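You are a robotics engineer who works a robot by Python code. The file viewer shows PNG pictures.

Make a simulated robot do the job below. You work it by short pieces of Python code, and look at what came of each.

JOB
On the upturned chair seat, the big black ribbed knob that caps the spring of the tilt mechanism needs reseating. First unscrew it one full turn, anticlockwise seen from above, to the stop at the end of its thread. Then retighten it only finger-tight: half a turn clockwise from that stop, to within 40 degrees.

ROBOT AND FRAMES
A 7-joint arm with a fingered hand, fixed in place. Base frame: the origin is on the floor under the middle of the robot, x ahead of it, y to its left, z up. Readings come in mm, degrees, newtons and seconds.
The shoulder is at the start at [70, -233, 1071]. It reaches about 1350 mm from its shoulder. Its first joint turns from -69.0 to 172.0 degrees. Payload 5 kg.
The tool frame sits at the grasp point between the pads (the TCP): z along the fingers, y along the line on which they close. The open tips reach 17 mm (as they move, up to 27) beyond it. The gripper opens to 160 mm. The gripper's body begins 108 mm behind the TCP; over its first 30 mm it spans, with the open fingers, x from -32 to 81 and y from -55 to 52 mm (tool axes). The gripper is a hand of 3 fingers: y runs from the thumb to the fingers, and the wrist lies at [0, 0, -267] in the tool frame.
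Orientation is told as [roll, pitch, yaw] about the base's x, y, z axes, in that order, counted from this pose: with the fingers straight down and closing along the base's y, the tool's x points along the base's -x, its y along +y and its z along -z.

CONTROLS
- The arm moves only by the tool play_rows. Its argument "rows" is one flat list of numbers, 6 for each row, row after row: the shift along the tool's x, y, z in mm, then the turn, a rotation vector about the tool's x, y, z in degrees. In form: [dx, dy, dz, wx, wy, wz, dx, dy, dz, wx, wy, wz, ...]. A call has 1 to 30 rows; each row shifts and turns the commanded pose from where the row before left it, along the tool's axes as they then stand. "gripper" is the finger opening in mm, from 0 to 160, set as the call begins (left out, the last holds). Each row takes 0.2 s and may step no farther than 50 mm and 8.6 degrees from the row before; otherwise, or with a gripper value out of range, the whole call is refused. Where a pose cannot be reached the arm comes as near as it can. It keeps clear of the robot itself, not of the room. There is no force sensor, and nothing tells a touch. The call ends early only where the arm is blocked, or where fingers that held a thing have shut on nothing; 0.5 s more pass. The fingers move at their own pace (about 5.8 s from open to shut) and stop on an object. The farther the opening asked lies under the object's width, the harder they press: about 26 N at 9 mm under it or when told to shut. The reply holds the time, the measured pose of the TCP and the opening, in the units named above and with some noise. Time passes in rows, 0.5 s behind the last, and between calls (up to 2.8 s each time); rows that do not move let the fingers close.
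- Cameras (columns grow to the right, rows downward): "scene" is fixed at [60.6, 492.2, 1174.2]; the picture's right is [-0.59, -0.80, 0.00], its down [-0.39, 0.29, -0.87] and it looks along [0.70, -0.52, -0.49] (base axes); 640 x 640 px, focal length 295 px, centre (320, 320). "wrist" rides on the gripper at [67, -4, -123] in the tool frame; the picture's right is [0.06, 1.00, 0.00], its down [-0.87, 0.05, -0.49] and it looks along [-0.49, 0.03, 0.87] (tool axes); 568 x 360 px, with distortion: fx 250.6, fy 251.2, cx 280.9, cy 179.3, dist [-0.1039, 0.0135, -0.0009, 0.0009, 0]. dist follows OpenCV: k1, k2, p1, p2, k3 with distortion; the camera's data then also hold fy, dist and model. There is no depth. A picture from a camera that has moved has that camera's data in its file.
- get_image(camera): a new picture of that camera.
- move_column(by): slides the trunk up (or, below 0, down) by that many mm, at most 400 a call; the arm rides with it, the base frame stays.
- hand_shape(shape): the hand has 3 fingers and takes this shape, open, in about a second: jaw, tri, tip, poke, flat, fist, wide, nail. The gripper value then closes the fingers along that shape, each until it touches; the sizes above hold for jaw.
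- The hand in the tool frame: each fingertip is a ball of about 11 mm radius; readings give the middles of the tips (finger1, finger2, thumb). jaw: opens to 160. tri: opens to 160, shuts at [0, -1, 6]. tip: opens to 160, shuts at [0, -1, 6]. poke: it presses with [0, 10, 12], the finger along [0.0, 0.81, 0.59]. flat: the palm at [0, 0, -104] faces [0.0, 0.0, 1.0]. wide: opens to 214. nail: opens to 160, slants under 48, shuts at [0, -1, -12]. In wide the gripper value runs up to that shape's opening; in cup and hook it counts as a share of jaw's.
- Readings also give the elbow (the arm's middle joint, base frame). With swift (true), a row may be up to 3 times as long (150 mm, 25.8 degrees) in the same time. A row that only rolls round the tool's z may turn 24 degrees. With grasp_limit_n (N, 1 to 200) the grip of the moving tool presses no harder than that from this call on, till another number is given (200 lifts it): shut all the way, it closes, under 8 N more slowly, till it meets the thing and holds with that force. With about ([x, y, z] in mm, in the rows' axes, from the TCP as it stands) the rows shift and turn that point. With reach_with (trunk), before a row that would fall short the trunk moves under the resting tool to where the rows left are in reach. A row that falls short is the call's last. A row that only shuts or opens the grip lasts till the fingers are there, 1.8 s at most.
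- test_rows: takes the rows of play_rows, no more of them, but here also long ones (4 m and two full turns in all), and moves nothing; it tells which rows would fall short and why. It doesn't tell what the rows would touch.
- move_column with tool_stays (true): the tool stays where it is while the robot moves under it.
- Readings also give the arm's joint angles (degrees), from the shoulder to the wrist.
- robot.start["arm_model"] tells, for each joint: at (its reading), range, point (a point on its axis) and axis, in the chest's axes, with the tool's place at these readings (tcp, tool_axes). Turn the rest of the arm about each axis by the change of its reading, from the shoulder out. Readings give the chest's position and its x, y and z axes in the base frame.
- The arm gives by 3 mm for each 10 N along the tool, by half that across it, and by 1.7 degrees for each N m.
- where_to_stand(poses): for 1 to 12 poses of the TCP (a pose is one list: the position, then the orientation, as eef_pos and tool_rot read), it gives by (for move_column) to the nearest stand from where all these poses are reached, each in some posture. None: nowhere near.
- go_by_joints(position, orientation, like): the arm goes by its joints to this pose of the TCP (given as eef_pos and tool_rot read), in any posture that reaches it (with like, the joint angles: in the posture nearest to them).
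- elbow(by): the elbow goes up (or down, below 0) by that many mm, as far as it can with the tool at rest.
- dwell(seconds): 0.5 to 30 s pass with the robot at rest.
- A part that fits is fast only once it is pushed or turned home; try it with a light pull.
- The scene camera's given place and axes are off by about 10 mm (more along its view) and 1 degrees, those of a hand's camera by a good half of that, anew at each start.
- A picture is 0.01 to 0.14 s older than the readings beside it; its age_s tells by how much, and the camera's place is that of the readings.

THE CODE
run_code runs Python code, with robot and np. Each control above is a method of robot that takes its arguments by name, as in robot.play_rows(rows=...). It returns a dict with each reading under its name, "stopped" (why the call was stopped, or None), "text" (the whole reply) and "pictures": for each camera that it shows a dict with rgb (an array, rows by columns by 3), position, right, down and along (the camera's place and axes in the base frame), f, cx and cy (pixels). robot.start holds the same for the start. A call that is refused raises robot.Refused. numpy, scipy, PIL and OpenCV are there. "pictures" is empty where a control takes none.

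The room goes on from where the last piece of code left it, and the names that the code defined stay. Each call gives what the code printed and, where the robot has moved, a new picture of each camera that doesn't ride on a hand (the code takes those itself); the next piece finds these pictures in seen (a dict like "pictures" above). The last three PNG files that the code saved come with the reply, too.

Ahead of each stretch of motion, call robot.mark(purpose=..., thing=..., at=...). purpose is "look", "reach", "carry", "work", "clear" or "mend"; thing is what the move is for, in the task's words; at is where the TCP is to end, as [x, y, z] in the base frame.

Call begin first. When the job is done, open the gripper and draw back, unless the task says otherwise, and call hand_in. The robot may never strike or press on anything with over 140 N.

Request:
begin()

```text
The code runs in /workdir/runs/start0.
clock: 0.0
eef_pos: [894.4, -346.4, 872.4]
tool_rot: [0.1, 0.1, 0.0]
grip_width: 159.7
shape: jaw
fingertips: [[14.7, 89.3, 6.6], [-14.8, 90.2, 7.7], [-0.5, -91.6, 4.7]]
joint angles: [115.6, 36.0, -116.5, 77.9, -83.8, 22.0, 38.3]
elbow: [507.1, -533.9, 1257.4]
trunk travel left (down, up): [-461.0, 479.0]
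chest position: [5.3, -4.6, 1069.5]
chest axes: [[1.0, 0.0002, -0.0051], [-0.0002, 1.0, 0.0042], [0.0051, -0.0042, 1.0]]
at 0 s; pictures: scene
```

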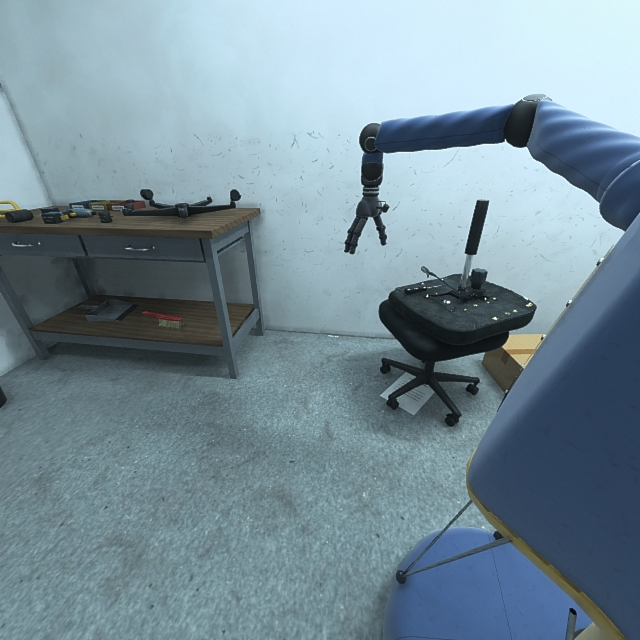

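```python
from PIL import Image
import cv2
print({k:v for k,v in robot.start.items() if k not in('pictures',)})
s=robot.get_image(camera='scene'); w=robot.get_image(camera='wrist')
S=s['pictures']['scene']; W=w['pictures']['wrist']
print({k:v for k,v in S.items() if k!='rgb'}); print({k:v for k,v in W.items() if k!='rgb'})
Image.fromarray(S['rgb']).crop((370,180,560,370)).resize((950,950),Image.BICUBIC).save('s.png')
Image.fromarray(W['rgb']).resize((1136,720),Image.BICUBIC).save('w.png')
```

```text
{'stopped': None, 'text': 'clock: 0.0\neef_pos: [894.4, -346.4, 872.4]\ntool_rot: [0.1, 0.1, 0.0]\ngrip_width: 159.7\nshape: jaw\nfingertips: [[14.7, 89.3, 6.6], [-14.8, 90.2, 7.7], [-0.5, -91.6, 4.7]]\njoint angles: [115.6, 36.0, -116.5, 77.9, -83.8, 22.0, 38.3]\nelbow: [507.1, -533.9, 1257.4]\ntrunk travel left (down, up): [-461.0, 479.0]\nchest position: [5.3, -4.6, 1069.5]\nchest axes: [[1.0, 0.0002, -0.0051], [-0.0002, 1.0, 0.0042], [0.0051, -0.0042, 1.0]]', 'clock': 0.0, 'eef_pos': [894.4, -346.4, 872.4], 'tool_rot': [0.1, 0.1, 0.0], 'grip_width': 159.7, 'shape': 'jaw', 'fingertips': [[14.7, 89.3, 6.6], [-14.8, 90.2, 7.7], [-0.5, -91.6, 4.7]], 'joint angles': [115.6, 36.0, -116.5, 77.9, -83.8, 22.0, 38.3], 'elbow': [507.1, -533.9, 1257.4], 'trunk travel left (down, up)': [-461.0, 479.0], 'chest position': [5.3, -4.6, 1069.5], 'chest axes': [[1.0, 0.0002, -0.0051], [-0.0002, 1.0, 0.0042], [0.0051, -0.0042, 1.0]], 'arm_model': {'at': [115.56, 35.97, -116.5, 77.9, -83.83, 21.96, 38.34], 'range': [[-66.0, 170.0], [-23.0, 147.0], [-147.0, 147.0], [2.0, 144.0], [-84.0, 84.0], [-115.0, 115.0], [-172.0, 172.0]], 'point': [[64.6, -140.8, 1.5], [64.5, -228.7, 1.8], [187.2, -327.4, 61.7], [498.7, -530.5, 194.8], [862.0, -309.8, 168.2], [884.6, -338.1, 81.2], [885.1, -338.5, 26.2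]], 'axis': [[0.0, -1.0, 0.0042], [0.4361, -0.0038, -0.8999], [0.7283, -0.5859, 0.3554], [-0.1544, 0.365, 0.9181], [0.5721, -0.7246, 0.3842], [0.7842, 0.6204, 0.0024], [0.0088, -0.0073, -0.9999]], 'slides': [False, False, False, False, False, False, False], 'tcp': [886.9, -340.1, -185.5], 'tool_axes': [[-1.0, -0.0002, -0.0088], [-0.0001, 1.0, -0.0073], [0.0088, -0.0073, -0.9999]]}}
{'position': array([  60.6,  492.2, 1174.2]), 'right': array([-0.5943, -0.8042,  0.    ]), 'down': array([-0.3909,  0.2889, -0.8739]), 'along': array([ 0.7028, -0.5194, -0.4861]), 'f': 295.0, 'cx': 320.0, 'cy': 320.0, 'age_s': 0.029}
{'position': array([ 830.5, -352.2,  994.9]), 'right': array([-6.23e-02,  9.98e-01,  7.00e-04]), 'down': array([0.8696, 0.0539, 0.4909]), 'along': array([ 0.4899,  0.0312, -0.8713]), 'f': 250.6, 'cx': 280.9, 'cy': 179.3, 'fy': 251.2, 'dist': array([-0.1039,  0.0135, -0.0009,  0.0009,  0.    ]), 'model': 'radial', 'age_s': 0.022}
at 0 s; pictures: s.png, w.png
```

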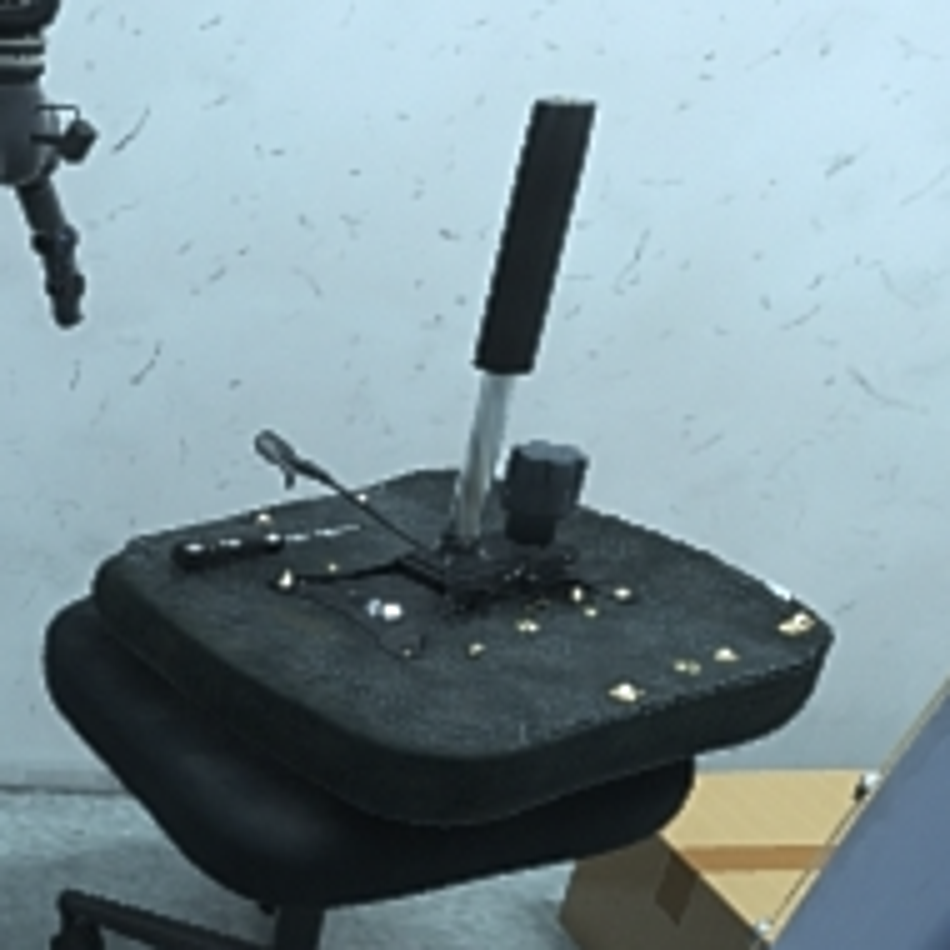

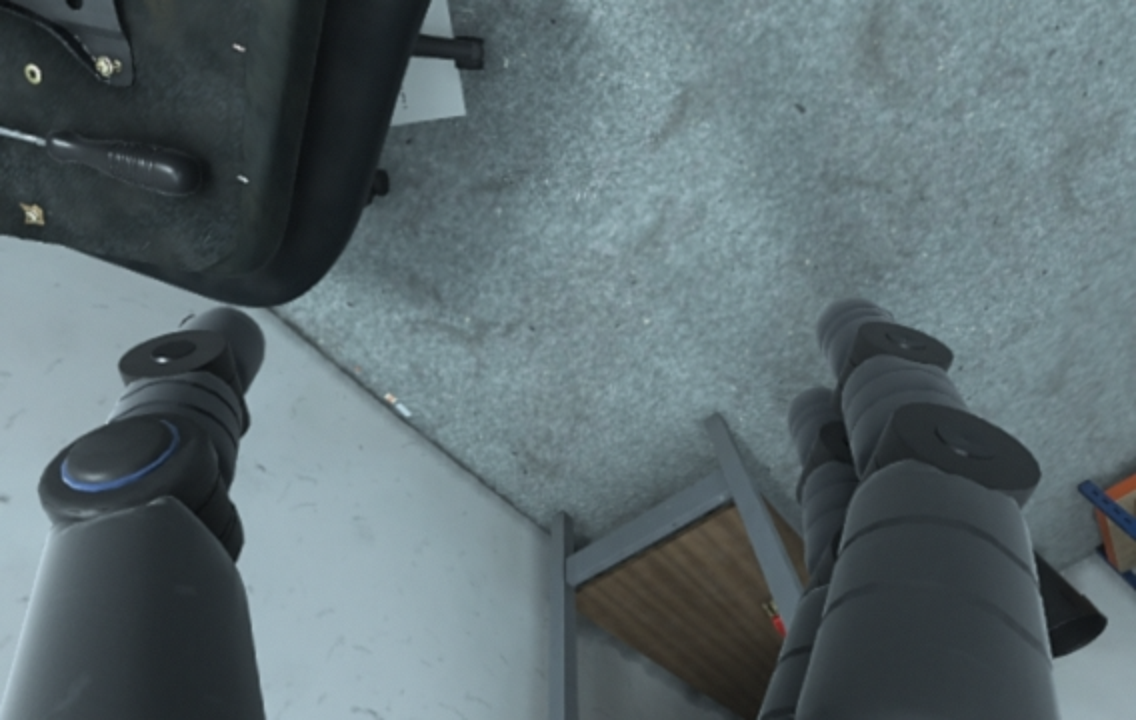

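```python
def ray(P,u,v):
    if 'dist' in P:
        K=np.array([[P['f'],0,P['cx']],[0,P['fy'],P['cy']],[0,0,1]])
        x,y=cv2.undistortPointsIter(np.array([[[u,v]]],float),K,np.array(P['dist']),None,None,(3,100,1e-9))[0,0]
    else: x,y=(u-P['cx'])/P['f'],(v-P['cy'])/P['f']
    d=P['right']*x+P['down']*y+P['along']; return np.array(P['position']),d/np.linalg.norm(d)
def proj(P,X):
    X=np.atleast_2d(X)-P['position']; c=np.c_[X@P['right'],X@P['down'],X@P['along']]
    K=np.array([[P['f'],0,P['cx']],[0,P.get('fy',P['f']),P['cy']],[0,0,1]])
    return cv2.projectPoints(c,np.zeros(3),np.zeros(3),K,np.array(P.get('dist',np.zeros(5)),float))[0][:,0]
def tri(rs):
    A=sum(np.eye(3)-np.outer(d,d) for o,d in rs); b=sum((np.eye(3)-np.outer(d,d))@o for o,d in rs)
    X=np.linalg.solve(A,b); return X,[np.linalg.norm(np.cross(X-o,d)) for o,d in rs]
def atz(r,z): o,d=r; return o+d*(z-o[2])/d[2]
sc=lambda a,b:(370+a/5-.5+.1,180+b/5-.5+.1)
for n,a,b in [('handle',sc(178,555),(100,87.5)),('screw',sc(287,580),(53.5,33)),('tnut',sc(264,518),(16,107)),('washer',sc(332,568),(16,36.5)),('neck',sc(284,540),(24,71))]:
    print(n,tri([ray(S,*a),ray(W,*b)]))
for z in (520,560,600,640,680,720):
    print(z,atz(ray(S,*sc(547,452)),z).round(),atz(ray(S,*sc(530,540)),z).round(),atz(ray(S,*sc(465,545)),z).round())
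im=Image.fromarray(S['rgb']).crop((440,245,510,315)).resize((980,980),Image.BICUBIC)
Image.fromarray((255*(np.array(im)/255.)**0.6).astype('uint8')).save('s.png')
```

```text
handle (array([ 902.89714438, -652.28807541,  585.27686938]), [np.float64(5.477050371612547), np.float64(5.477050371612646)])
screw (array([ 820.54641685, -725.89465713,  568.70620352]), [np.float64(2.105158935688411), np.float64(2.105158935688404)])
tnut (array([ 946.4799245 , -860.53630994,  561.14657424]), [np.float64(2.1994297598979573), np.float64(2.1994297598978867)])
washer (array([ 824.13760603, -810.15788302,  558.5544973 ]), [np.float64(1.1896042579508954), np.float64(1.1896042579510806)])
neck (array([ 879.3161439 , -801.32412129,  572.80765199]), [np.float64(1.7243620125733081), np.float64(1.724362012573275)])
520 [  929. -1447.   520.] [  785. -1143.   520.] [  821. -1070.   520.]
560 [  876. -1328.   560.] [  741. -1043.   560.] [ 775. -975.  560.]
600 [  823. -1210.   600.] [ 697. -943.  600.] [ 728. -879.  600.]
640 [  770. -1091.   640.] [ 653. -843.  640.] [ 682. -784.  640.]
680 [ 717. -973.  680.] [ 608. -743.  680.] [ 635. -688.  680.]
720 [ 664. -854.  720.] [ 564. -643.  720.] [ 589. -593.  720.]
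at 0 s; pictures: s.png
```

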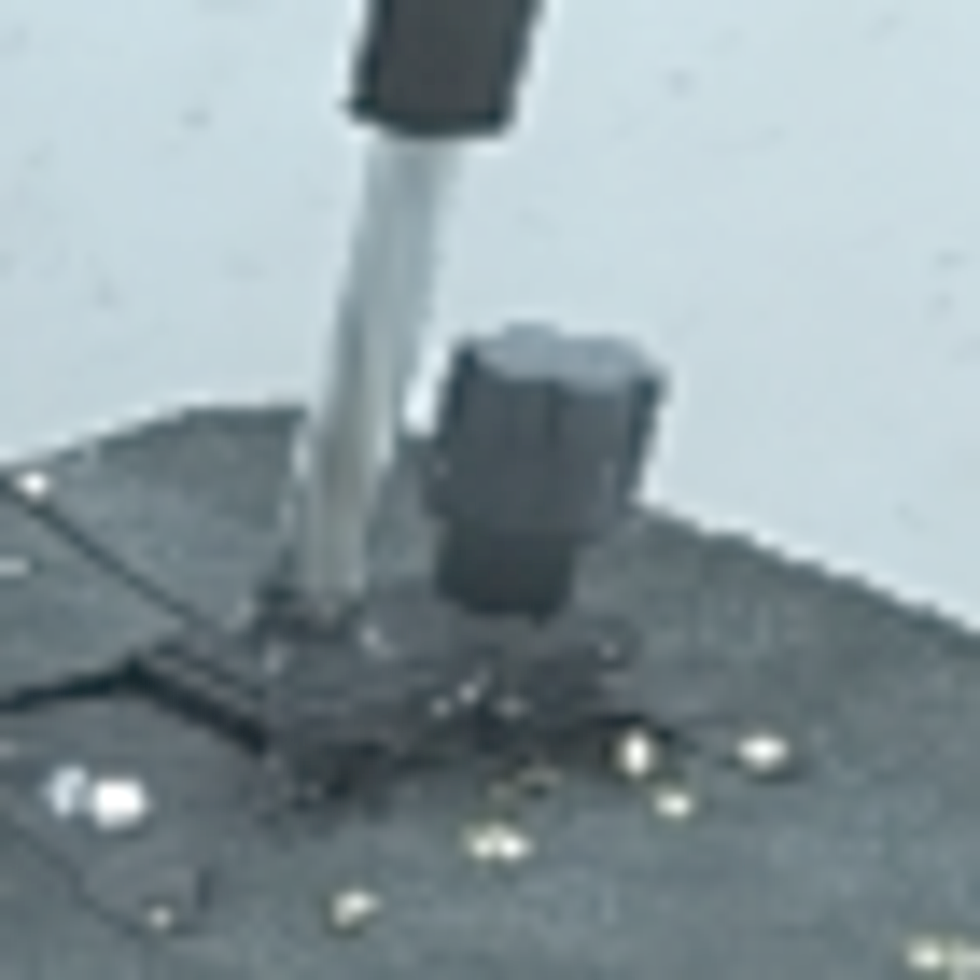

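```python
from scipy.spatial.transform import Rotation as Ro, Slerp
from scipy.interpolate import CubicSpline
R0=np.diag([-1.,1,-1])
def Rof(rpy): return Ro.from_euler('xyz',rpy,degrees=True).as_matrix()@R0
def mkrows(p,R,poses):
    rows=[]
    for q,Q in poses:
        rows+=list(R.T@(np.array(q)-p))+list(Ro.from_matrix(R.T@Q).as_rotvec(degrees=True)); p=np.array(q,float);R=Q
    return [float(x) for x in rows]
def show(r): print(r['text'])
# column heights for assumed places
for zb in (600,615,630):
    B=atz(ray(S,*sc(465,545)),zb)
    out=[]
    for px in (sc(565,103),sc(503,368)):
        o,d=ray(S,*px); t=((B-o)[:2]@d[:2])/(d[:2]@d[:2]); out.append((o+t*d).round())
    print(B.round(),out, 'mm/px',((B-S['position'])@S['along'])/295)
p0=np.array(robot.start['eef_pos']);Rs=Rof(robot.start['tool_rot'])
way=[((560,-680,872),(0,0,0)),((520,-880,850),(0,0,20)),((600,-970,810),(0,0,55)),((700,-935,760),(0,0,77)),((700,-935,670),(0,0,77)),((700,-935,670),(0,0,20)),((700,-935,670),(0,0,135))]
print(robot.test_rows(rows=mkrows(p0,Rs,[(a,Rof(b)) for a,b in way]))['text'])
print(robot.where_to_stand(poses=[list(a)+list(b) for a,b in way])['text'])
Image.fromarray(S['rgb']).crop((310,110,430,270)).resize((720,960),Image.BICUBIC).save('s.png')
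```

```text
[ 728. -879.  600.] [array([ 737., -875., 1008.]), array([ 734., -877.,  777.])] mm/px 4.9517888914377854
[ 711. -843.  615.] [array([ 719., -839., 1012.]), array([ 716., -841.,  788.])] mm/px 4.822431814858951
[ 693. -808.  630.] [array([ 701., -804., 1017.]), array([ 698., -805.,  798.])] mm/px 4.693074738280116
would fall short: row 1, 2, 3, 4 (row 1: joint 3, 5 at its end (1 is at the shoulder); short by 105.0 mm and 0.0 degrees; another posture of the arm reaches the last pose; with reach_with the robot looks for a place from which the rows are in reach)
fingertips at the last pose, as now bent (base frame): [[648.0, -1010.0, 665.0], [627.0, -989.0, 665.0], [766.0, -870.0, 667.0]]
by: 0.0
at 0 s; pictures: scene, s.png
```

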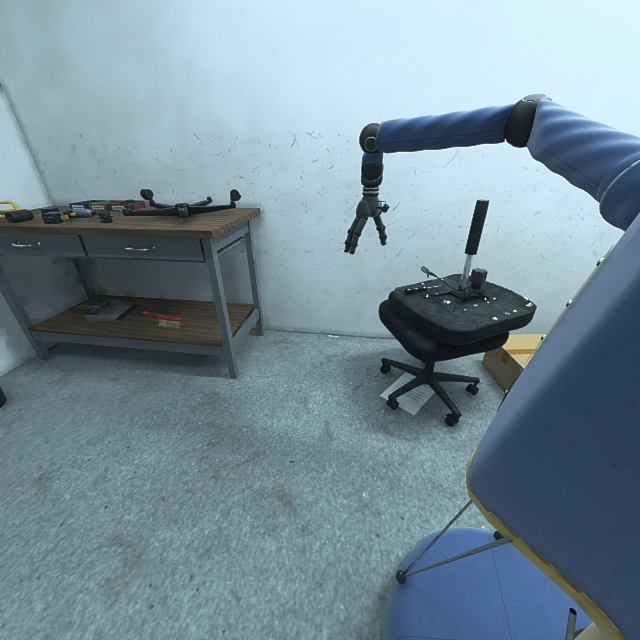

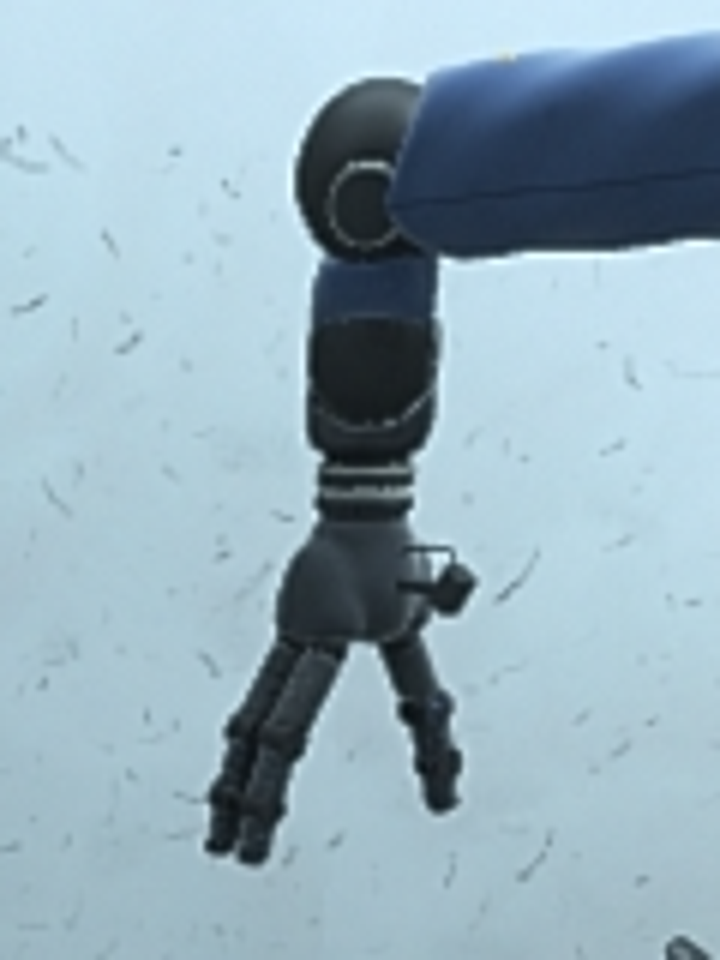

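```python
from scipy.optimize import least_squares
AM=robot.start['arm_model']; q_at=np.array(AM['at']); RNG=np.array(AM['range'])
PT=np.array(AM['point']);AX=np.array(AM['axis']);AX/=np.linalg.norm(AX,axis=1)[:,None]
def fk(q,cp=None,ca=None):
    cp=np.array(robot.start['chest position'] if cp is None else cp); C=np.array(robot.start['chest axes'] if ca is None else ca).T
    R=np.eye(3);t=np.zeros(3);pts=[];axs=[]
    for i in range(7):
        pts.append(R@PT[i]+t);axs.append(R@AX[i])
        Ri=Ro.from_rotvec(AX[i]*np.radians(q[i]-q_at[i])).as_matrix()
        t=t+R@(PT[i]-Ri@PT[i]);R=R@Ri
    return C@(R@np.array(AM['tcp'])+t)+cp, C@R@np.array(AM['tool_axes']).T, np.array(pts)@C.T+cp, np.array(axs)@C.T
def ik(p,R,q0,cp=None,q3=None):
    def f(q):
        a,b,_,_=fk(q,cp); e=np.r_[a-p,5*Ro.from_matrix(R.T@b).as_rotvec(degrees=True),0.01*(q-q0)]
        return e if q3 is None else np.r_[e,0.3*(q[2]-q3)]
    r=least_squares(f,np.clip(q0,RNG[:,0]+.01,RNG[:,1]-.01),bounds=(RNG[:,0],RNG[:,1])); return r.x,np.linalg.norm(r.fun[:6])
np.set_printoptions(suppress=True,precision=1,linewidth=200)
print(fk(q_at)[0],fk(q_at)[2])
for dz in (0,100,200,300):
  cp=np.array(robot.start['chest position'])+[0,0,dz]
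  print('dz',dz)
  q=q_at.copy()
  for a,b in way:
    q,e=ik(np.array(a),Rof(b),q,cp); P=fk(q,cp)[2]
    print(a,b,q,round(e,1),'elbow',P[3],'j5',P[4])
```

```text
[ 891.3 -343.7  878. ] [[  69.9 -145.4 1070.1]
 [  69.9 -233.3 1070. ]
 [ 192.9 -332.2 1128.9]
 [ 505.1 -535.8 1259.5]
 [ 868.2 -314.9 1232. ]
 [ 890.4 -342.9 1144.8]
 [ 890.6 -343.  1089.8]]
dz 0
(560, -680, 872) (0, 0, 0) [ 149.2   74.6 -147.   103.4  -84.    13.7   22.7] 78.4 elbow [ 183.6 -769.3 1198.9] j5 [ 592.2 -649.  1194.1]
(520, -880, 850) (0, 0, 20) [ 144.1   79.6 -147.    74.9  -84.    10.5  -28.2] 112.0 elbow [ 167.2 -781.9 1150.3] j5 [ 580.  -886.8 1148.6]
(600, -970, 810) (0, 0, 55) [ 135.6   72.7 -147.    59.4  -84.    17.1  -73.5] 12.4 elbow [ 223.2 -763.3 1181.4] j5 [ 608.3 -944.  1159.7]
(700, -935, 760) (0, 0, 77) [ 121.    62.  -146.9   52.9  -75.    28.5  -89.4] 0.0 elbow [ 327.9 -719.4 1188.4] j5 [ 709.6 -891.  1109.6]
(700, -935, 670) (0, 0, 77) [ 112.5   62.8 -144.7   53.4  -67.1   28.2  -85.5] 0.0 elbow [ 336.6 -722.9 1147.4] j5 [ 706.6 -890.9 1019.8]
(700, -935, 670) (0, 0, 20) [ 108.    64.4 -134.4   51.4  -72.2   23.3  -32.4] 0.0 elbow [ 331.8 -728.2 1127.4] j5 [ 708.  -898.6 1023.3]
(700, -935, 670) (0, 0, 135) [ 113.5   62.4 -147.    53.9  -65.8   29.3 -142.6] 0.0 elbow [ 337.8 -721.5 1151.9] j5 [ 706.  -889.3 1018.9]
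dz 100
(560, -680, 872) (0, 0, 0) [ 144.3   79.5 -147.   105.4  -84.     7.7   21.8] 28.8 elbow [ 167.1 -781.8 1250.9] j5 [ 575.2 -664.9 1216.8]
(520, -880, 850) (0, 0, 20) [ 140.7   83.7 -147.    78.8  -84.     6.9  -27.1] 55.3 elbow [ 146.4 -789.3 1213.4] j5 [ 560.3 -883.2 1177.5]
(600, -970, 810) (0, 0, 55) [ 127.3   74.  -147.    61.4  -76.1   18.4  -70.3] 0.0 elbow [ 228.4 -767.4 1250.8] j5 [ 607.8 -941.3 1166.2]
(700, -935, 760) (0, 0, 77) [ 112.5   62.4 -146.9   53.8  -64.8   29.4  -84.1] 0.0 elbow [ 339.5 -721.3 1247.5] j5 [ 705.7 -889.  1108.8]
(700, -935, 670) (0, 0, 77) [ 102.    61.4 -144.2   51.5  -56.7   30.4  -80.5] 0.0 elbow [ 358.2 -715.8 1200.2] j5 [ 702.9 -887.4 1018. ]
(700, -935, 670) (0, 0, 20) [  96.6   63.1 -131.5   48.8  -63.6   25.   -29.4] 0.0 elbow [ 350.3 -721.3 1177.4] j5 [ 706.6 -895.7 1022.2]
(700, -935, 670) (0, 0, 135) [ 103.1   60.9 -147.    52.1  -54.9   31.5 -137. ] 0.0 elbow [ 360.3 -714.2 1205.4] j5 [ 701.6 -885.7 1017.1]
dz 200
(560, -680, 872) (0, 0, 0) [ 114.3   85.  -121.1  105.8  -82.8    0.1   20.3] 0.0 elbow [ 152.  -790.  1285.7] j5 [ 560.  -679.7 1233. ]
(520, -880, 850) (0, 0, 20) [ 114.    90.1 -121.4   83.9  -82.7    0.7  -26.2] 0.0 elbow [ 106.  -795.  1264.6] j5 [ 520.2 -878.7 1211. ]
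(600, -970, 810) (0, 0, 55) [ 105.1   75.5 -128.7   59.   -70.9   15.4  -70.2] 0.0 elbow [ 239.  -769.8 1291.3] j5 [ 606.6 -945.8 1167.6]
(700, -935, 760) (0, 0, 77) [  95.7   62.8 -131.8   48.5  -62.4   25.5  -85.9] 0.0 elbow [ 353.  -719.8 1272.9] j5 [ 706.2 -894.9 1111.8]
(700, -935, 670) (0, 0, 77) [  84.7   59.3 -129.9   42.7  -54.4   28.9  -83.2] 0.0 elbow [ 378.1 -701.3 1217.1] j5 [ 704.9 -889.7 1019.2]
(700, -935, 670) (0, 0, 20) [  78.8   59.9 -115.4   39.   -61.9   22.5  -33.9] 0.0 elbow [ 372.1 -702.  1194. ] j5 [ 708.7 -899.9 1023.8]
(700, -935, 670) (0, 0, 135) [  91.2   57.5 -147.    46.8  -43.2   35.1 -130.4] 0.0 elbow [ 389.6 -695.9 1245.2] j5 [ 695.6 -880.9 1013.8]
dz 300
(560, -680, 872) (0, 0, 0) [ 107.6   82.5 -127.4  103.1  -70.    -2.3   19.5] 0.0 elbow [ 174.8 -786.3 1379.2] j5 [ 561.3 -683.4 1232.9]
(520, -880, 850) (0, 0, 20) [ 107.3   87.1 -129.3   81.9  -68.4    3.9  -24.8] 0.0 elbow [ 131.6 -792.8 1364.3] j5 [ 520.6 -873.6 1210.7]
(600, -970, 810) (0, 0, 55) [  97.6   71.2 -137.8   56.9  -55.6   23.   -63.1] 0.0 elbow [ 277.1 -756.7 1369.5] j5 [ 605.2 -933.4 1163.5]
(700, -935, 760) (0, 0, 77) [  87.8   57.8 -141.2   44.6  -46.3   33.6  -75.7] 0.0 elbow [ 388.1 -695.8 1328.5] j5 [ 698.8 -882.7 1105.2]
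(700, -935, 670) (0, 0, 77) [  74.6   52.4 -138.3   33.8  -38.3   38.7  -71.9] 0.0 elbow [ 411.7 -663.1 1246.7] j5 [ 694.8 -876.3 1010.3]
(700, -935, 670) (0, 0, 20) [  68.4   51.4 -120.4   25.5  -51.8   33.4  -30.2] 0.0 elbow [ 412.3 -651.9 1213.9] j5 [ 709.2 -883.9 1015.4]
(700, -935, 670) (0, 0, 135) [  77.4   52.1 -147.    36.6  -30.7   40.7 -122.1] 0.0 elbow [ 415.8 -663.5 1260.2] j5 [ 686.3 -875.1 1008.2]
at 0 s; pictures: none, as the robot has not moved
```

```python
for n,p,z in [('screwA',(287,580),568),('screwB',(408,652),566),('screwC',(577,594),568),('corner',(832,635),558),('corner2',(430,472),558),('c3',(110,560),558),('c4',(450,757),558),('lever tip',(262,438),650),('lever tip',(262,438),690),('lever root',(420,550),590)]:
    print(n,atz(ray(S,*sc(*p)),z))
for n,p in [('st1',(119.5,23.5)),('st2',(121,89.5))]: print(n,atz(ray(W,*p),559))
col=np.array([715,-850])
def segd(a,b,top=1012):
    t=np.linspace(0,1,30)[:,None];X=a+(b-a)*t
    r=np.maximum(np.linalg.norm(X[:,:2]-col,axis=1)-27,0); return np.hypot(r,np.maximum(X[:,2]-top,0)).min()
def ik5(p,R,q0,cp,q5):
    def f(q):
        a,b,_,_=fk(q,cp); return np.r_[a-p,5*Ro.from_matrix(R.T@b).as_rotvec(degrees=True),0.1*(q[4]-q5)]
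    r=least_squares(f,np.clip(q0,RNG[:,0]+.01,RNG[:,1]-.01),bounds=(RNG[:,0],RNG[:,1])); return r.x,np.linalg.norm(r.fun[:6])
for dz in (0,100,200):
  cp=np.array(robot.start['chest position'])+[0,0,dz]; print('dz',dz)
  for q5 in (-83,-78,-70,-60,-50):
    q,e=ik5(np.array([700,-935,670]),Rof((0,0,77)),np.array([100,62,-130,50,-70,25,-85.]),cp,q5);P=fk(q,cp)[2]
    print(q,round(e,1),'elbow',P[3],'j5',P[4],'d fore %.0f wrist %.0f'%(segd(P[3],P[4]),segd(P[4],P[5])))
```

```text
screwA [ 821.7 -731.   568. ]
screwB [ 662.5 -689.4  566. ]
screwC [ 633.6 -930.1  568. ]
corner [  454.6 -1055.7   558. ]
corner2 [  924.7 -1153.2   558. ]
c3 [ 974.5 -645.9  558. ]
c4 [ 544.1 -564.2  558. ]
lever tip [ 962.6 -858.   650. ]
lever tip [ 893.7 -754.9  690. ]
lever root [ 759.7 -855.1  590. ]
st1 [ 810.2 -609.3  559. ]
st2 [ 914.  -626.7  559. ]
dz 0
[  93.3   66.8 -103.9   46.4  -83.     8.4  -97.1] 0.0 elbow [ 324.7 -735.2 1075.6] j5 [ 704.7 -922.  1030. ] d fore 47 wrist 48
[ 101.1   66.  -119.7   48.8  -78.    16.2  -93.6] 0.0 elbow [ 327.2 -733.  1101.4] j5 [ 707.5 -909.8 1027.2] d fore 35 wrist 36
[ 110.1   63.7 -139.1   52.3  -70.    25.5  -87.7] 0.0 elbow [ 333.7 -726.1 1136.4] j5 [ 707.5 -895.  1021.8] d fore 21 wrist 21
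[ 113.5   62.4 -147.    53.9  -65.8   29.3  -84.6] 0.0 elbow [ 337.8 -721.5 1152. ] j5 [ 706.  -889.2 1018.9] d fore 15 wrist 15
[ 113.5   62.4 -147.    53.9  -65.8   29.3  -84.6] 0.0 elbow [ 337.8 -721.5 1152. ] j5 [ 706.  -889.2 1018.9] d fore 15 wrist 15
dz 100
[  70.    64.   -72.2   38.7  -83.    -5.1 -104. ] 0.0 elbow [ 335.8 -722.1 1085.4] j5 [ 696.2 -942.4 1030.6] d fore 66 wrist 59
[ 78.5  64.8 -92.   41.8 -78.    6.  -99.3] 0.0 elbow [ 337.4 -725.4 1114.3] j5 [ 703.7 -925.9 1030.5] d fore 51 wrist 51
[  89.8   64.3 -116.6   46.   -70.    18.2  -92. ] 0.0 elbow [ 343.6 -724.8 1152.4] j5 [ 707.6 -906.5 1026.3] d fore 33 wrist 33
[  99.6   62.3 -138.4   50.3  -60.    28.   -83.3] 0.0 elbow [ 354.3 -718.7 1189.7] j5 [ 704.9 -891.  1020. ] d fore 17 wrist 17
[ 103.1   60.9 -147.    52.1  -54.9   31.5  -79. ] 0.0 elbow [ 360.3 -714.2 1205.5] j5 [ 701.7 -885.7 1017. ] d fore 12 wrist 12
dz 200
[  51.1   53.5  -18.9   23.2  -80.8  -42.3 -125.1] 0.0 elbow [ 359.8 -677.5 1081.8] j5 [ 652.8 -977.3 1006.4] d fore 107 wrist 59
[  60.3   57.4  -59.8   26.8  -78.   -10.8 -113. ] 0.0 elbow [ 365.7 -689.  1123. ] j5 [ 689.6 -949.3 1029.3] d fore 71 wrist 59
[  70.8   59.7  -94.3   33.9  -70.    11.6 -100.3] 0.0 elbow [ 367.5 -699.  1163.6] j5 [ 707.5 -917.5 1029. ] d fore 42 wrist 43
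[  80.4   59.8 -119.4   40.   -60.    24.4  -88.9] 0.0 elbow [ 373.4 -702.2 1200.2] j5 [ 708.  -896.9 1022.6] d fore 23 wrist 23
[  87.6   58.7 -137.2   44.5  -50.    31.7  -78.8] 0.0 elbow [ 382.4 -699.7 1229.1] j5 [ 701.6 -885.4 1016.9] d fore 12 wrist 12
at 0 s; pictures: none, as the robot has not moved
```

```python
K=np.array([693,-934,672.])
for tilt in (10,15,20,25):
    way=[((620,-600,850),(0,-15,0)),((545,-780,830),(0,-20,0)),((560,-900,810),(0,-20,0)),((630,-945,770),(0,-tilt,0))]+[(K,(0,-tilt,y)) for y in (-12,18,48,78,108,123,138,153,168,138,108,78,48,18,-12)]
    r=robot.test_rows(rows=mkrows(p0,Rs,[(a,Rof(b)) for a,b in way]));print(tilt,r['text'])
print(r.keys())
col=np.array([712,-846])
for tilt in (10,15,20):
 for dz in (0,100,200):
  cp=np.array(robot.start['chest position'])+[0,0,dz]; print('tilt',tilt,'dz',dz)
  q=np.array([100,62,-120,50,-60,20,0.])
  for y in (-12,18,48,78,108,138,168):
    q,e=ik(K,Rof((0,-tilt,y)),q,cp);P=fk(q,cp)[2]
    print(y,q,round(e,1),'d fore %.0f wrist %.0f'%(segd(P[3],P[4]),segd(P[4],P[5])))
```

```text
10 would fall short: row 2, 3, 4, 13, 14 (row 2: joint 3, 5 at its end (1 is at the shoulder); short by 178.0 mm and 5.0 degrees; another posture of the arm reaches the last pose; with reach_with the robot looks for a place from which the rows are in reach)
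fingertips at the last pose, as now bent (base frame): [[699.0, -844.0, 664.0], [728.0, -850.0, 670.0], [676.0, -1025.0, 669.0]]
15 would fall short: row 2, 3, 4, 9, 10, 11, 12, 13, 14, 15, 16 (row 2: joint 3, 5 at its end (1 is at the shoulder); short by 178.0 mm and 5.0 degrees; another posture of the arm reaches the last pose; with reach_with the robot looks for a place from which the rows are in reach)
fingertips at the last pose, as now bent (base frame): [[700.0, -844.0, 663.0], [728.0, -850.0, 671.0], [676.0, -1025.0, 669.0]]
20 would fall short: row 2, 3, 4, 9, 10, 11, 12, 13, 14, 15, 16 (row 2: joint 3, 5 at its end (1 is at the shoulder); short by 178.0 mm and 5.0 degrees; another posture of the arm reaches the last pose; with reach_with the robot looks for a place from which the rows are in reach)
fingertips at the last pose, as now bent (base frame): [[701.0, -844.0, 662.0], [729.0, -850.0, 673.0], [676.0, -1025.0, 670.0]]
25 would fall short: row 2, 3, 4, 5, 8, 9, 10, 11, 12, 13, 14, 15, 16 (row 2: joint 3, 5 at its end (1 is at the shoulder); short by 178.0 mm and 5.0 degrees; another posture of the arm reaches the last pose; with reach_with the robot looks for a place from which the rows are in reach)
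fingertips at the last pose, as now bent (base frame): [[702.0, -844.0, 661.0], [729.0, -850.0, 674.0], [677.0, -1025.0, 670.0]]
dict_keys(['stopped', 'text', 'would fall short', 'fingertips at the last pose, as now bent (base frame)', 'pictures'])
tilt 10 dz 0
-12 [ 106.7   75.8 -120.5   64.   -68.7    9.7    1.9] 0.0 d fore 72 wrist 71
18 [ 107.9   73.8 -124.7   59.2  -68.5   18.3  -30.2] 0.0 d fore 80 wrist 80
48 [ 108.5   69.1 -131.8   52.2  -69.3   28.9  -62.4] 0.0 d fore 75 wrist 75
78 [ 108.5   62.3 -143.5   45.3  -68.7   41.5  -93.2] 0.0 d fore 55 wrist 60
108 [ 103.7   56.3 -147.    36.9  -73.3   48.3 -127.9] 0.0 d fore 25 wrist 53
138 [  99.7   52.4 -147.    30.8  -78.8   48.3 -162.3] 0.0 d fore 3 wrist 55
168 [ 111.2   59.3 -147.    52.7  -71.1   29.3 -172. ] 37.1 d fore 3 wrist 3
tilt 10 dz 100
-12 [  96.7   73.7 -122.    62.2  -57.6   12.7    4.9] 0.0 d fore 69 wrist 68
18 [  98.7   71.6 -127.9   57.8  -56.2   22.3  -25.7] 0.0 d fore 76 wrist 76
48 [ 100.4   66.9 -137.2   51.7  -54.9   34.1  -55.1] 0.0 d fore 70 wrist 70
78 [  99.9   60.9 -147.    45.4  -53.2   45.6  -83.4] 0.0 d fore 53 wrist 55
108 [  94.6   55.6 -147.    36.5  -60.2   51.  -118.8] 0.0 d fore 26 wrist 45
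138 [  91.    51.6 -147.    30.3  -66.6   51.5 -153.4] 0.0 d fore 5 wrist 43
168 [  98.6   55.8 -147.    45.   -62.6   36.7 -172. ] 20.7 d fore 2 wrist 12
tilt 10 dz 200
-12 [  84.8   69.7 -121.4   57.2  -47.1   16.     8. ] 0.0 d fore 66 wrist 65
18 [  87.5   67.5 -129.4   53.   -43.9   26.6  -20.4] 0.0 d fore 73 wrist 73
48 [  89.4   62.9 -140.4   47.4  -39.6   39.   -46.2] 0.0 d fore 68 wrist 68
78 [  87.7   57.8 -147.    40.4  -38.4   49.3  -73.9] 0.0 d fore 53 wrist 55
108 [  82.7   52.6 -147.    30.9  -45.9   55.8 -109. ] 0.0 d fore 24 wrist 37
138 [  77.9   47.5 -147.    21.3  -54.7   58.7 -145.6] 0.0 d fore 0 wrist 29
168 [  82.8   49.3 -147.    30.4  -55.    47.9 -172. ] 4.8 d fore 0 wrist 19
tilt 15 dz 0
-12 [ 106.5   79.7 -118.4   69.   -64.6    6.5    3. ] 0.0 d fore 96 wrist 87
18 [ 107.4   77.3 -122.    62.1  -65.2   18.2  -29.9] 0.0 d fore 107 wrist 107
48 [ 107.7   70.6 -130.5   51.5  -67.6   32.8  -63.5] 0.0 d fore 99 wrist 99
78 [ 106.2   60.4 -147.    40.4  -67.2   52.   -95. ] 0.0 d fore 65 wrist 76
108 [  95.    51.5 -147.    22.6  -82.3   59.7 -140.4] 9.4 d fore 13 wrist 70
138 [  95.9   50.1 -147.    24.7  -84.    52.2 -168.4] 17.3 d fore 0 wrist 62
168 [ 109.5   57.4 -147.    50.9  -73.7   30.2 -172. ] 51.7 d fore 0 wrist 12
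tilt 15 dz 100
-12 [  96.9   77.4 -121.2   67.1  -52.7    9.5    6. ] 0.0 d fore 94 wrist 87
18 [  98.6   74.9 -126.5   60.6  -51.9   22.4  -25.1] 0.0 d fore 103 wrist 103
48 [ 100.    68.4 -137.2   51.3  -51.4   38.3  -54.7] 0.0 d fore 94 wrist 94
78 [  96.7   59.8 -147.    40.3  -52.    54.1  -84.7] 0.0 d fore 67 wrist 73
108 [  84.8   49.9 -147.    19.9  -68.5   65.4 -130.1] 6.0 d fore 11 wrist 59
138 [  85.    47.7 -147.    19.7  -74.2   58.7 -162.3] 15.9 d fore 0 wrist 53
168 [  97.1   54.  -147.    43.3  -65.4   37.4 -172. ] 37.2 d fore 2 wrist 19
tilt 15 dz 200
-12 [  85.1   73.1 -121.4   62.2  -41.3   12.6    9.5] 0.0 d fore 92 wrist 87
18 [  87.3   70.4 -128.8   55.9  -38.4   26.6  -19.1] 0.0 d fore 101 wrist 101
48 [  88.7   64.3 -140.7   47.1  -34.    43.1  -44.2] 0.0 d fore 95 wrist 95
78 [  84.4   57.  -147.    35.5  -34.3   57.7  -72.3] 0.0 d fore 71 wrist 75
108 [  72.6   47.  -147.    13.2  -49.8   71.8 -114.9] 5.3 d fore 15 wrist 44
138 [  74.9   45.6 -147.    15.8  -59.2   63.5 -150.3] 18.9 d fore 0 wrist 30
168 [  82.3   48.3 -147.    29.9  -57.7   47.6 -172. ] 24.4 d fore 0 wrist 22
tilt 20 dz 0
-12 [ 106.    83.4 -116.8   73.5  -60.     3.8    3.6] 0.0 d fore 123 wrist 101
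18 [ 106.5   80.5 -119.9   64.6  -61.3   18.8  -29.6] 0.0 d fore 134 wrist 130
48 [ 107.    71.9 -130.1   50.8  -65.3   37.3  -63.9] 0.0 d fore 121 wrist 121
78 [  99.5   57.2 -147.    30.3  -71.    63.7 -102.2] 0.0 d fore 68 wrist 92
108 [  95.3   52.4 -147.    23.8  -82.8   61.7 -140.9] 27.6 d fore 22 wrist 72
138 [  97.1   51.  -147.    27.5  -84.    51.6 -167.3] 38.7 d fore 0 wrist 58
168 [ 108.1   55.9 -147.    49.7  -76.2   30.6 -172. ] 67.4 d fore 1 wrist 19
tilt 20 dz 100
-12 [  96.9   80.7 -120.9   71.3  -47.3    6.7    6.7] 0.0 d fore 121 wrist 101
18 [  98.2   77.8 -125.6   63.   -47.1   23.   -24.5] 0.0 d fore 131 wrist 129
48 [  99.5   69.6 -137.8   50.9  -46.9   43.   -53.5] 0.0 d fore 117 wrist 117
78 [  92.4   58.4 -147.    34.1  -50.6   63.6  -85.8] 0.0 d fore 78 wrist 90
108 [  84.9   50.8 -147.    20.9  -68.3   67.9 -130.2] 23.4 d fore 21 wrist 63
138 [  85.2   47.8 -147.    20.6  -76.3   59.  -163.7] 36.5 d fore 0 wrist 52
168 [  96.1   52.7 -147.    42.2  -68.1   37.5 -172. ] 54.4 d fore 3 wrist 26
tilt 20 dz 200
-12 [  85.    76.  -121.8   66.4  -35.2    9.7   10.6] 0.0 d fore 119 wrist 101
18 [  86.9   73.  -128.6   58.2  -32.3   27.1  -17.6] 0.0 d fore 130 wrist 129
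48 [  87.5   65.5 -141.    46.5  -27.4   47.3  -41.1] 0.0 d fore 121 wrist 121
78 [  80.4   56.3 -147.    30.2  -27.4   66.4  -67.9] 0.0 d fore 91 wrist 96
108 [  71.3   47.5 -147.    12.2  -46.5   76.4 -112.6] 20.5 d fore 30 wrist 53
138 [  75.3   45.9 -147.    16.9  -61.2   64.1 -151.8] 39.4 d fore 0 wrist 30
168 [  82.2   47.6 -147.    30.2  -60.2   46.8 -172. ] 44.1 d fore 0 wrist 25
at 0 s; pictures: scene
```

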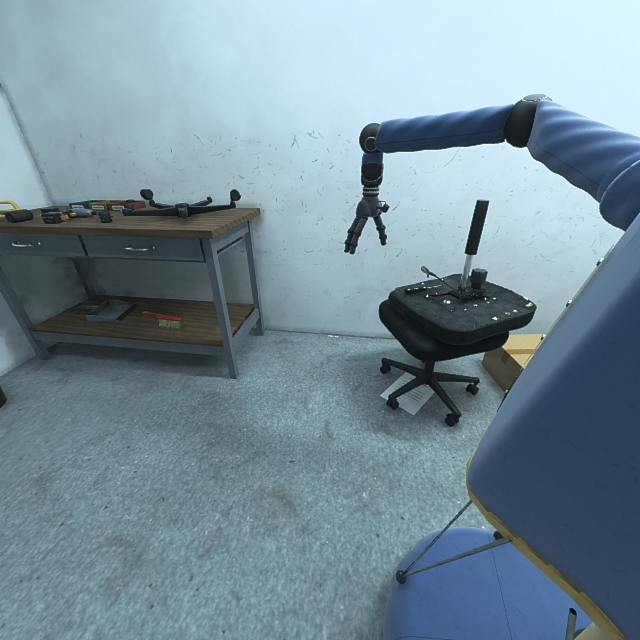

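```python
def spline(way,step=38,astep=7.0,ease=True,n=None):
    A=np.array([list(a)+list(b) for a,b in way],float)
    d=np.maximum(np.linalg.norm(np.diff(A[:,:3],axis=0),axis=1)/step,np.linalg.norm(np.diff(A[:,3:],axis=0),axis=1)/astep)
    s=np.r_[0,np.cumsum(d)]; cs=CubicSpline(s,A,bc_type='natural') if len(A)>2 else (lambda t:A[0]+np.outer(t/s[-1],A[1]-A[0]))
    n=n or int(np.ceil(s[-1]))+(1 if ease else 0)
    w=np.ones(n)
    if ease and n>2: w[0]=w[-1]=.5
    T=cs(np.cumsum(w)/w.sum()*s[-1]); return [(t[:3],Rof(t[3:])) for t in T]
st=(p0,robot.start['tool_rot'])
cands={'a':[st,((640,-580,850),(0,-15,0)),((545,-780,830),(0,-20,0)),((560,-900,810),(0,-20,0)),((630,-945,770),(0,-15,0))],
'b':[st,((640,-580,790),(0,-15,0)),((545,-780,780),(0,-20,0)),((560,-900,770),(0,-20,0)),((630,-945,750),(0,-15,0))],
'c':[st,((640,-580,820),(0,-15,-10)),((545,-780,800),(0,-20,-15)),((560,-900,790),(0,-20,-10)),((630,-945,760),(0,-15,0))]}
for k,wy in cands.items():
    ps=spline(wy); print(k,len(ps),robot.test_rows(rows=mkrows(p0,Rs,ps))['text'])
    q=q_at.copy()
    for i,(a,b) in enumerate(ps):
        q,e=ik(a,b,q)
        if i%3==0: print('  ',i,a,q,round(e,1))
```

```text
a 22 would fall short: row 12, 13, 14, 15, 16, 17, 18 (row 12: joint 3, 5 at its end (1 is at the shoulder); short by 35.0 mm and 1.0 degrees; another posture of the arm reaches the last pose; with reach_with the robot looks for a place from which the rows are in reach)
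fingertips at the last pose, as now bent (base frame): [[618.0, -855.0, 761.0], [647.0, -855.0, 769.0], [632.0, -1037.0, 767.0]]
   0 [ 879.6 -358.1  871.4] [ 115.8   38.5 -116.4   80.7  -83.    20.7   39. ] 0.0
   3 [ 791.8 -429.   864.9] [ 119.9   53.2 -116.1   98.5  -81.2   12.8   43. ] 0.0
   6 [ 708.8 -504.   857.8] [ 124.3   67.5 -116.6  110.2  -82.2    6.3   41.1] 0.0
   9 [ 635.  -586.4  849.3] [ 136.5   81.1 -125.4  115.9  -84.     2.2   33.5] 0.0
   12 [ 576.  -680.1  839.4] [ 158.1   88.2 -147.   110.9  -84.    -0.6   21.9] 47.4
   15 [ 543.5 -790.4  829.1] [ 93.5 100.5 -80.4 105.9 -82.7   1.    5.7] 0.0
   18 [ 559.5 -899.3  810.3] [ 91.9  97.9 -81.6  89.3 -80.5   2.6  -8.2] 0.0
   21 [ 630. -945.  770.] [ 90.1  86.5 -83.5  70.9 -81.8   1.9 -15.5] 0.0
b 22 every row is in reach
fingertips at the last pose, as now bent (base frame): [[618.0, -855.0, 741.0], [647.0, -855.0, 749.0], [632.0, -1037.0, 747.0]]
   0 [ 880.  -357.6  866.9] [ 115.5   38.5 -116.4   80.7  -82.7   20.6   39.1] 0.0
   3 [ 794.5 -426.   835.2] [ 117.8   53.1 -116.6   98.6  -79.2   11.4   43.6] 0.0
   6 [ 713.4 -498.8  808.2] [ 120.4   67.3 -117.8  110.4  -78.2    3.5   41.7] 0.0
   9 [ 640.3 -579.6  790.1] [ 123.2   81.8 -118.   116.2  -79.9   -2.1   33.6] 0.0
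   12 [ 580.5 -672.3  782.7] [ 125.6   94.6 -115.4  115.2  -83.6   -4.6   20.6] 0.0
   15 [ 544.7 -781.8  780. ] [ 121.5  101.8 -108.2  106.5  -84.    -4.2    4.9] 0.0
   18 [ 556.  -894.2  771.3] [ 120.6   99.6 -108.9   90.1  -81.3   -1.7   -9.4] 0.0
   21 [ 630. -945.  750.] [ 115.5   86.5 -114.2   71.9  -77.2    4.8  -14.2] 0.0
c 22 would fall short: row 12, 13, 14, 15, 16, 17, 18 (row 12: joint 3, 5 at its end (1 is at the shoulder); short by 15.0 mm and 1.0 degrees; another posture of the arm reaches the last pose; with reach_with the robot looks for a place from which the rows are in reach)
fingertips at the last pose, as now bent (base frame): [[618.0, -855.0, 751.0], [647.0, -855.0, 759.0], [632.0, -1037.0, 757.0]]
   0 [ 879.8 -357.9  869.4] [ 115.6   38.5 -116.4   80.7  -82.9   20.6   39.5] 0.0
   3 [ 793.  -427.9  851.7] [ 118.8   53.1 -116.1   98.6  -80.6   11.9   46.8] 0.0
   6 [ 710.9 -501.8  834.8] [ 122.3   66.9 -117.   110.6  -81.1    4.1   48.5] 0.0
   9 [ 637.5 -583.2  819.5] [ 126.1   80.7 -117.7  116.9  -84.    -2.2   45.2] 0.0
   12 [ 578.2 -675.9  806.9] [ 155.4   89.1 -147.   114.2  -84.    -6.6   37.9] 32.4
   15 [ 544.2 -785.5  799.8] [ 93.3 100.3 -83.8 109.4 -80.8  -5.5  23.3] 0.0
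   18 [ 557.6 -896.6  791. ] [ 92.4  98.8 -84.5  92.6 -77.8  -1.5   4. ] 0.0
   21 [ 630. -945.  760.] [ 91.   86.6 -85.9  71.2 -80.4   2.4 -15.3] 0.0
at 0 s; pictures: scene
```

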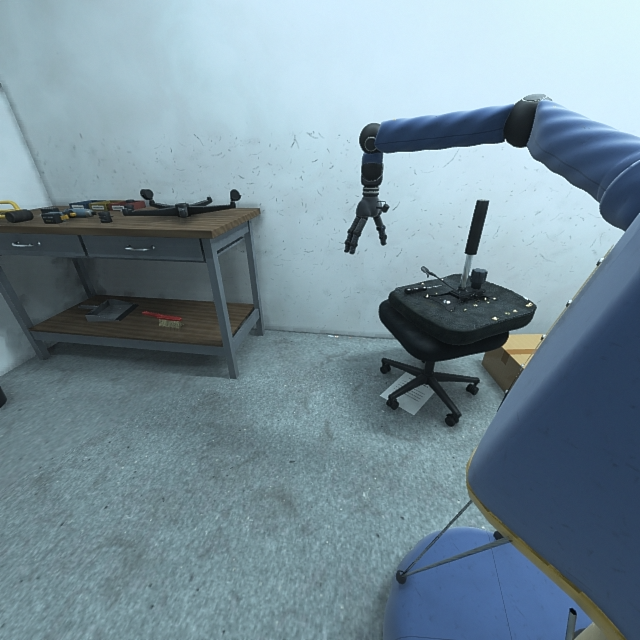

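```python
THING='big black ribbed knob'
cmd=[np.array(p0),np.array(robot.start['tool_rot'],float)]
views=[]
def go(way,gripper=None,step=38,astep=7.0,n=None,ease=True,pre=0,post=0,**kw):
    ps=spline([tuple(cmd)]+way,step,astep,ease,n)
    rows=[0.]*6*pre+mkrows(cmd[0],Rof(cmd[1]),ps)+[0.]*6*post
    t=robot.test_rows(rows=rows)
    if 'every row is in reach' not in t['text']: print('NOT MOVED',t['text']); return None
    if gripper is not None: kw['gripper']=gripper
    r=robot.play_rows(rows=rows,**kw); cmd[0]=np.array(way[-1][0],float);cmd[1]=np.array(way[-1][1],float); show(r); return r
def gam(a,g=0.6): return (255*(np.array(a)/255.)**g).astype('uint8')
def snap(name='w.png',N=6):
    rs=[robot.get_image(camera='wrist') for _ in range(N)]
    Ps=[r['pictures']['wrist'] for r in rs]; P=dict(Ps[-1])
    P['rgb']=np.mean([p['rgb'] for p in Ps],0).round().astype('uint8')
    for k in('position','right','down','along'): P[k]=np.mean([p[k] for p in Ps],0)
    P['cmd']=[cmd[0].copy(),cmd[1].copy()];P['read']={k:v for k,v in rs[-1].items() if k not in('pictures',)}
    views.append(P)
    Image.fromarray(gam(Image.fromarray(P['rgb']).resize((1136,720),Image.BICUBIC))).save(name); return P
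robot.mark(purpose='reach',thing=THING,at=[555,-825,765])
r=go([((645,-580,785),(0,-14,0)),((555,-825,765),(0,-20,0))])
P=snap(); print(P['read'])
```

```text
clock: 4.7
eef_pos: [555.5, -825.1, 765.2]
tool_rot: [-0.1, -20.0, -0.1]
grip_width: 159.8
shape: jaw
fingertips: [[14.3, 89.8, 6.1], [-15.3, 89.4, 6.2], [-0.5, -91.6, 4.7]]
joint angles: [107.3, 100.4, -98.5, 101.6, -78.7, -2.2, 0.9]
elbow: [9.6, -793.6, 1047.4]
joints allow a turn about the tool's z of: [170.0, -170.0]
trunk travel left (down, up): [-461.0, 479.0]
chest position: [1.1, -7.9, 1070.4]
chest axes: [[1.0, -0.0001, -0.0016], [0.0001, 1.0, 0.0068], [0.0016, -0.0068, 1.0]]
{'stopped': None, 'text': 'taken', 'taken': ''}
at 5 s; pictures: scene, w.png
```

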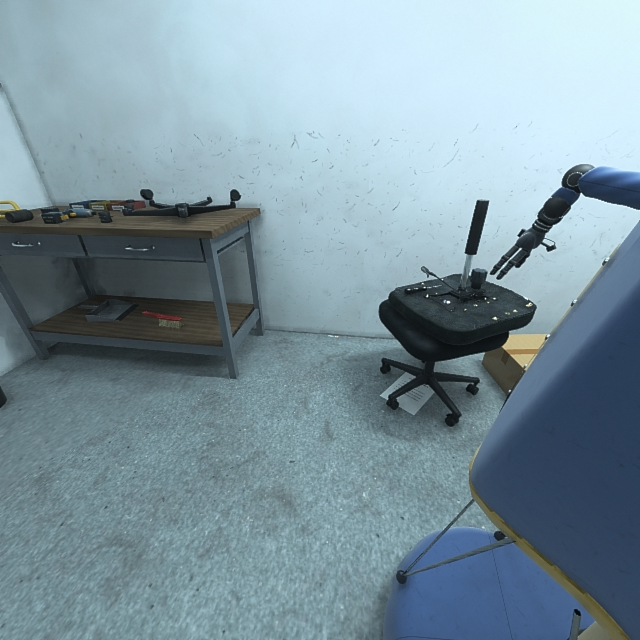

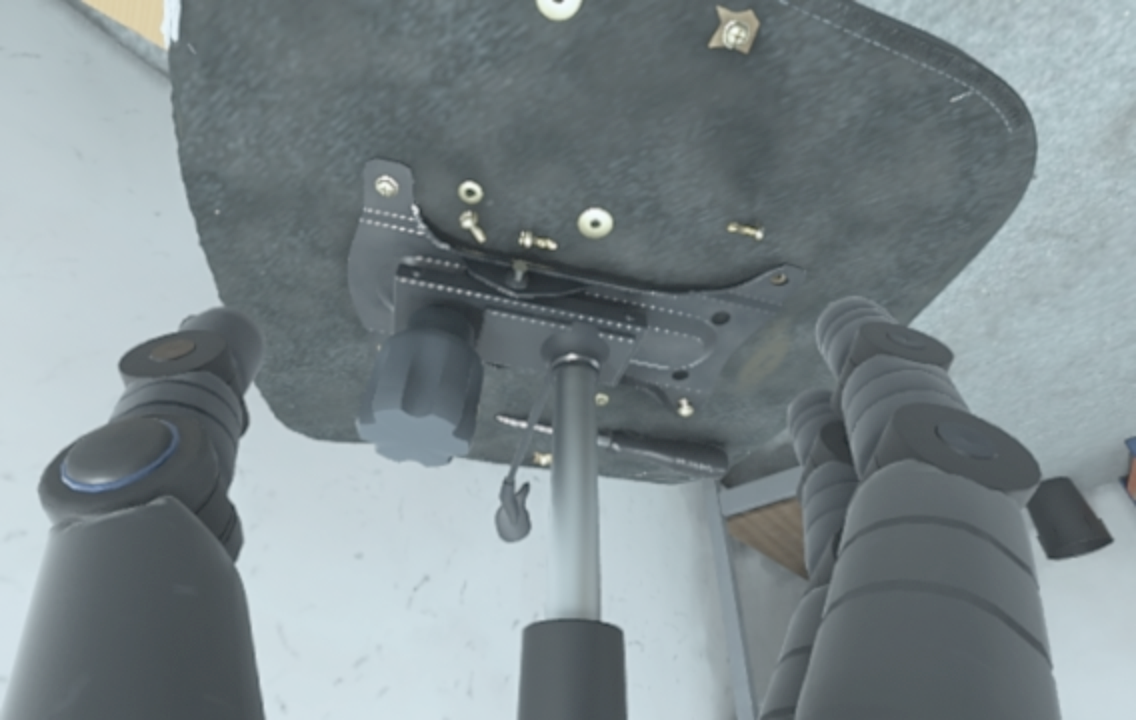

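```python
V0=views[0]
wp=lambda a,b:((a+.5)/2-.5,(b+.5)/2-.5)
def crop(P,box,s,name,g=0.6):
    Image.fromarray(gam(Image.fromarray(P['rgb']).crop(box).resize(((box[2]-box[0])*s,(box[3]-box[1])*s),Image.BICUBIC),g)).save(name)
for n,a,b in [('knobtop',sc(547,452),wp(413,436)),('colbase',sc(465,545),wp(576,365)),('screwA',sc(287,580),wp(685,407)),('screwB',sc(408,652),wp(780,278)),('washer',sc(332,568),wp(601,399)),('tnut',sc(624,692),wp(735,33))]:
    print(n,tri([ray(S,*a),ray(V0,*b)]))
for n,a,b in [('screwA',wp(107,66),wp(685,407)),('washer',wp(32,73),wp(601,399)),('tnut',wp(33,214),wp(543,459))]:
    print(n,tri([ray(W,*a),ray(V0,*b)]))
crop(V0,(165,140,265,245),9,'w.png')
Image.fromarray(seen['scene']['rgb']).crop((450,150,610,310)).resize((960,960),Image.BICUBIC).save('s.png')
```

```text
knobtop (array([ 687.5, -900.5,  710.2]), [np.float64(6.596540406594351), np.float64(6.596540406594488)])
colbase (array([ 701.3, -810.2,  636.8]), [np.float64(10.265922739191588), np.float64(10.265922739191401)])
screwA (array([ 809.8, -703.1,  589.6]), [np.float64(9.459991793151138), np.float64(9.459991793151334)])
screwB (array([ 660.8, -670.5,  582. ]), [np.float64(10.108334638062857), np.float64(10.108334638062757)])
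washer (array([ 810.9, -779. ,  583. ]), [np.float64(10.591604921642162), np.float64(10.59160492164211)])
tnut (array([ 511.7, -748. ,  578.9]), [np.float64(10.44792817279357), np.float64(10.447928172793684)])
screwA (array([ 821.5, -701.8,  593.4]), [np.float64(0.6162288841190041), np.float64(0.6162288841189103)])
washer (array([ 824.4, -778.7,  586.8]), [np.float64(0.5771335082137525), np.float64(0.5771335082137466)])
tnut (array([ 940.4, -828.3,  586.3]), [np.float64(0.48045544157448916), np.float64(0.48045544157462183)])
at 5 s; pictures: w.png, s.png
```

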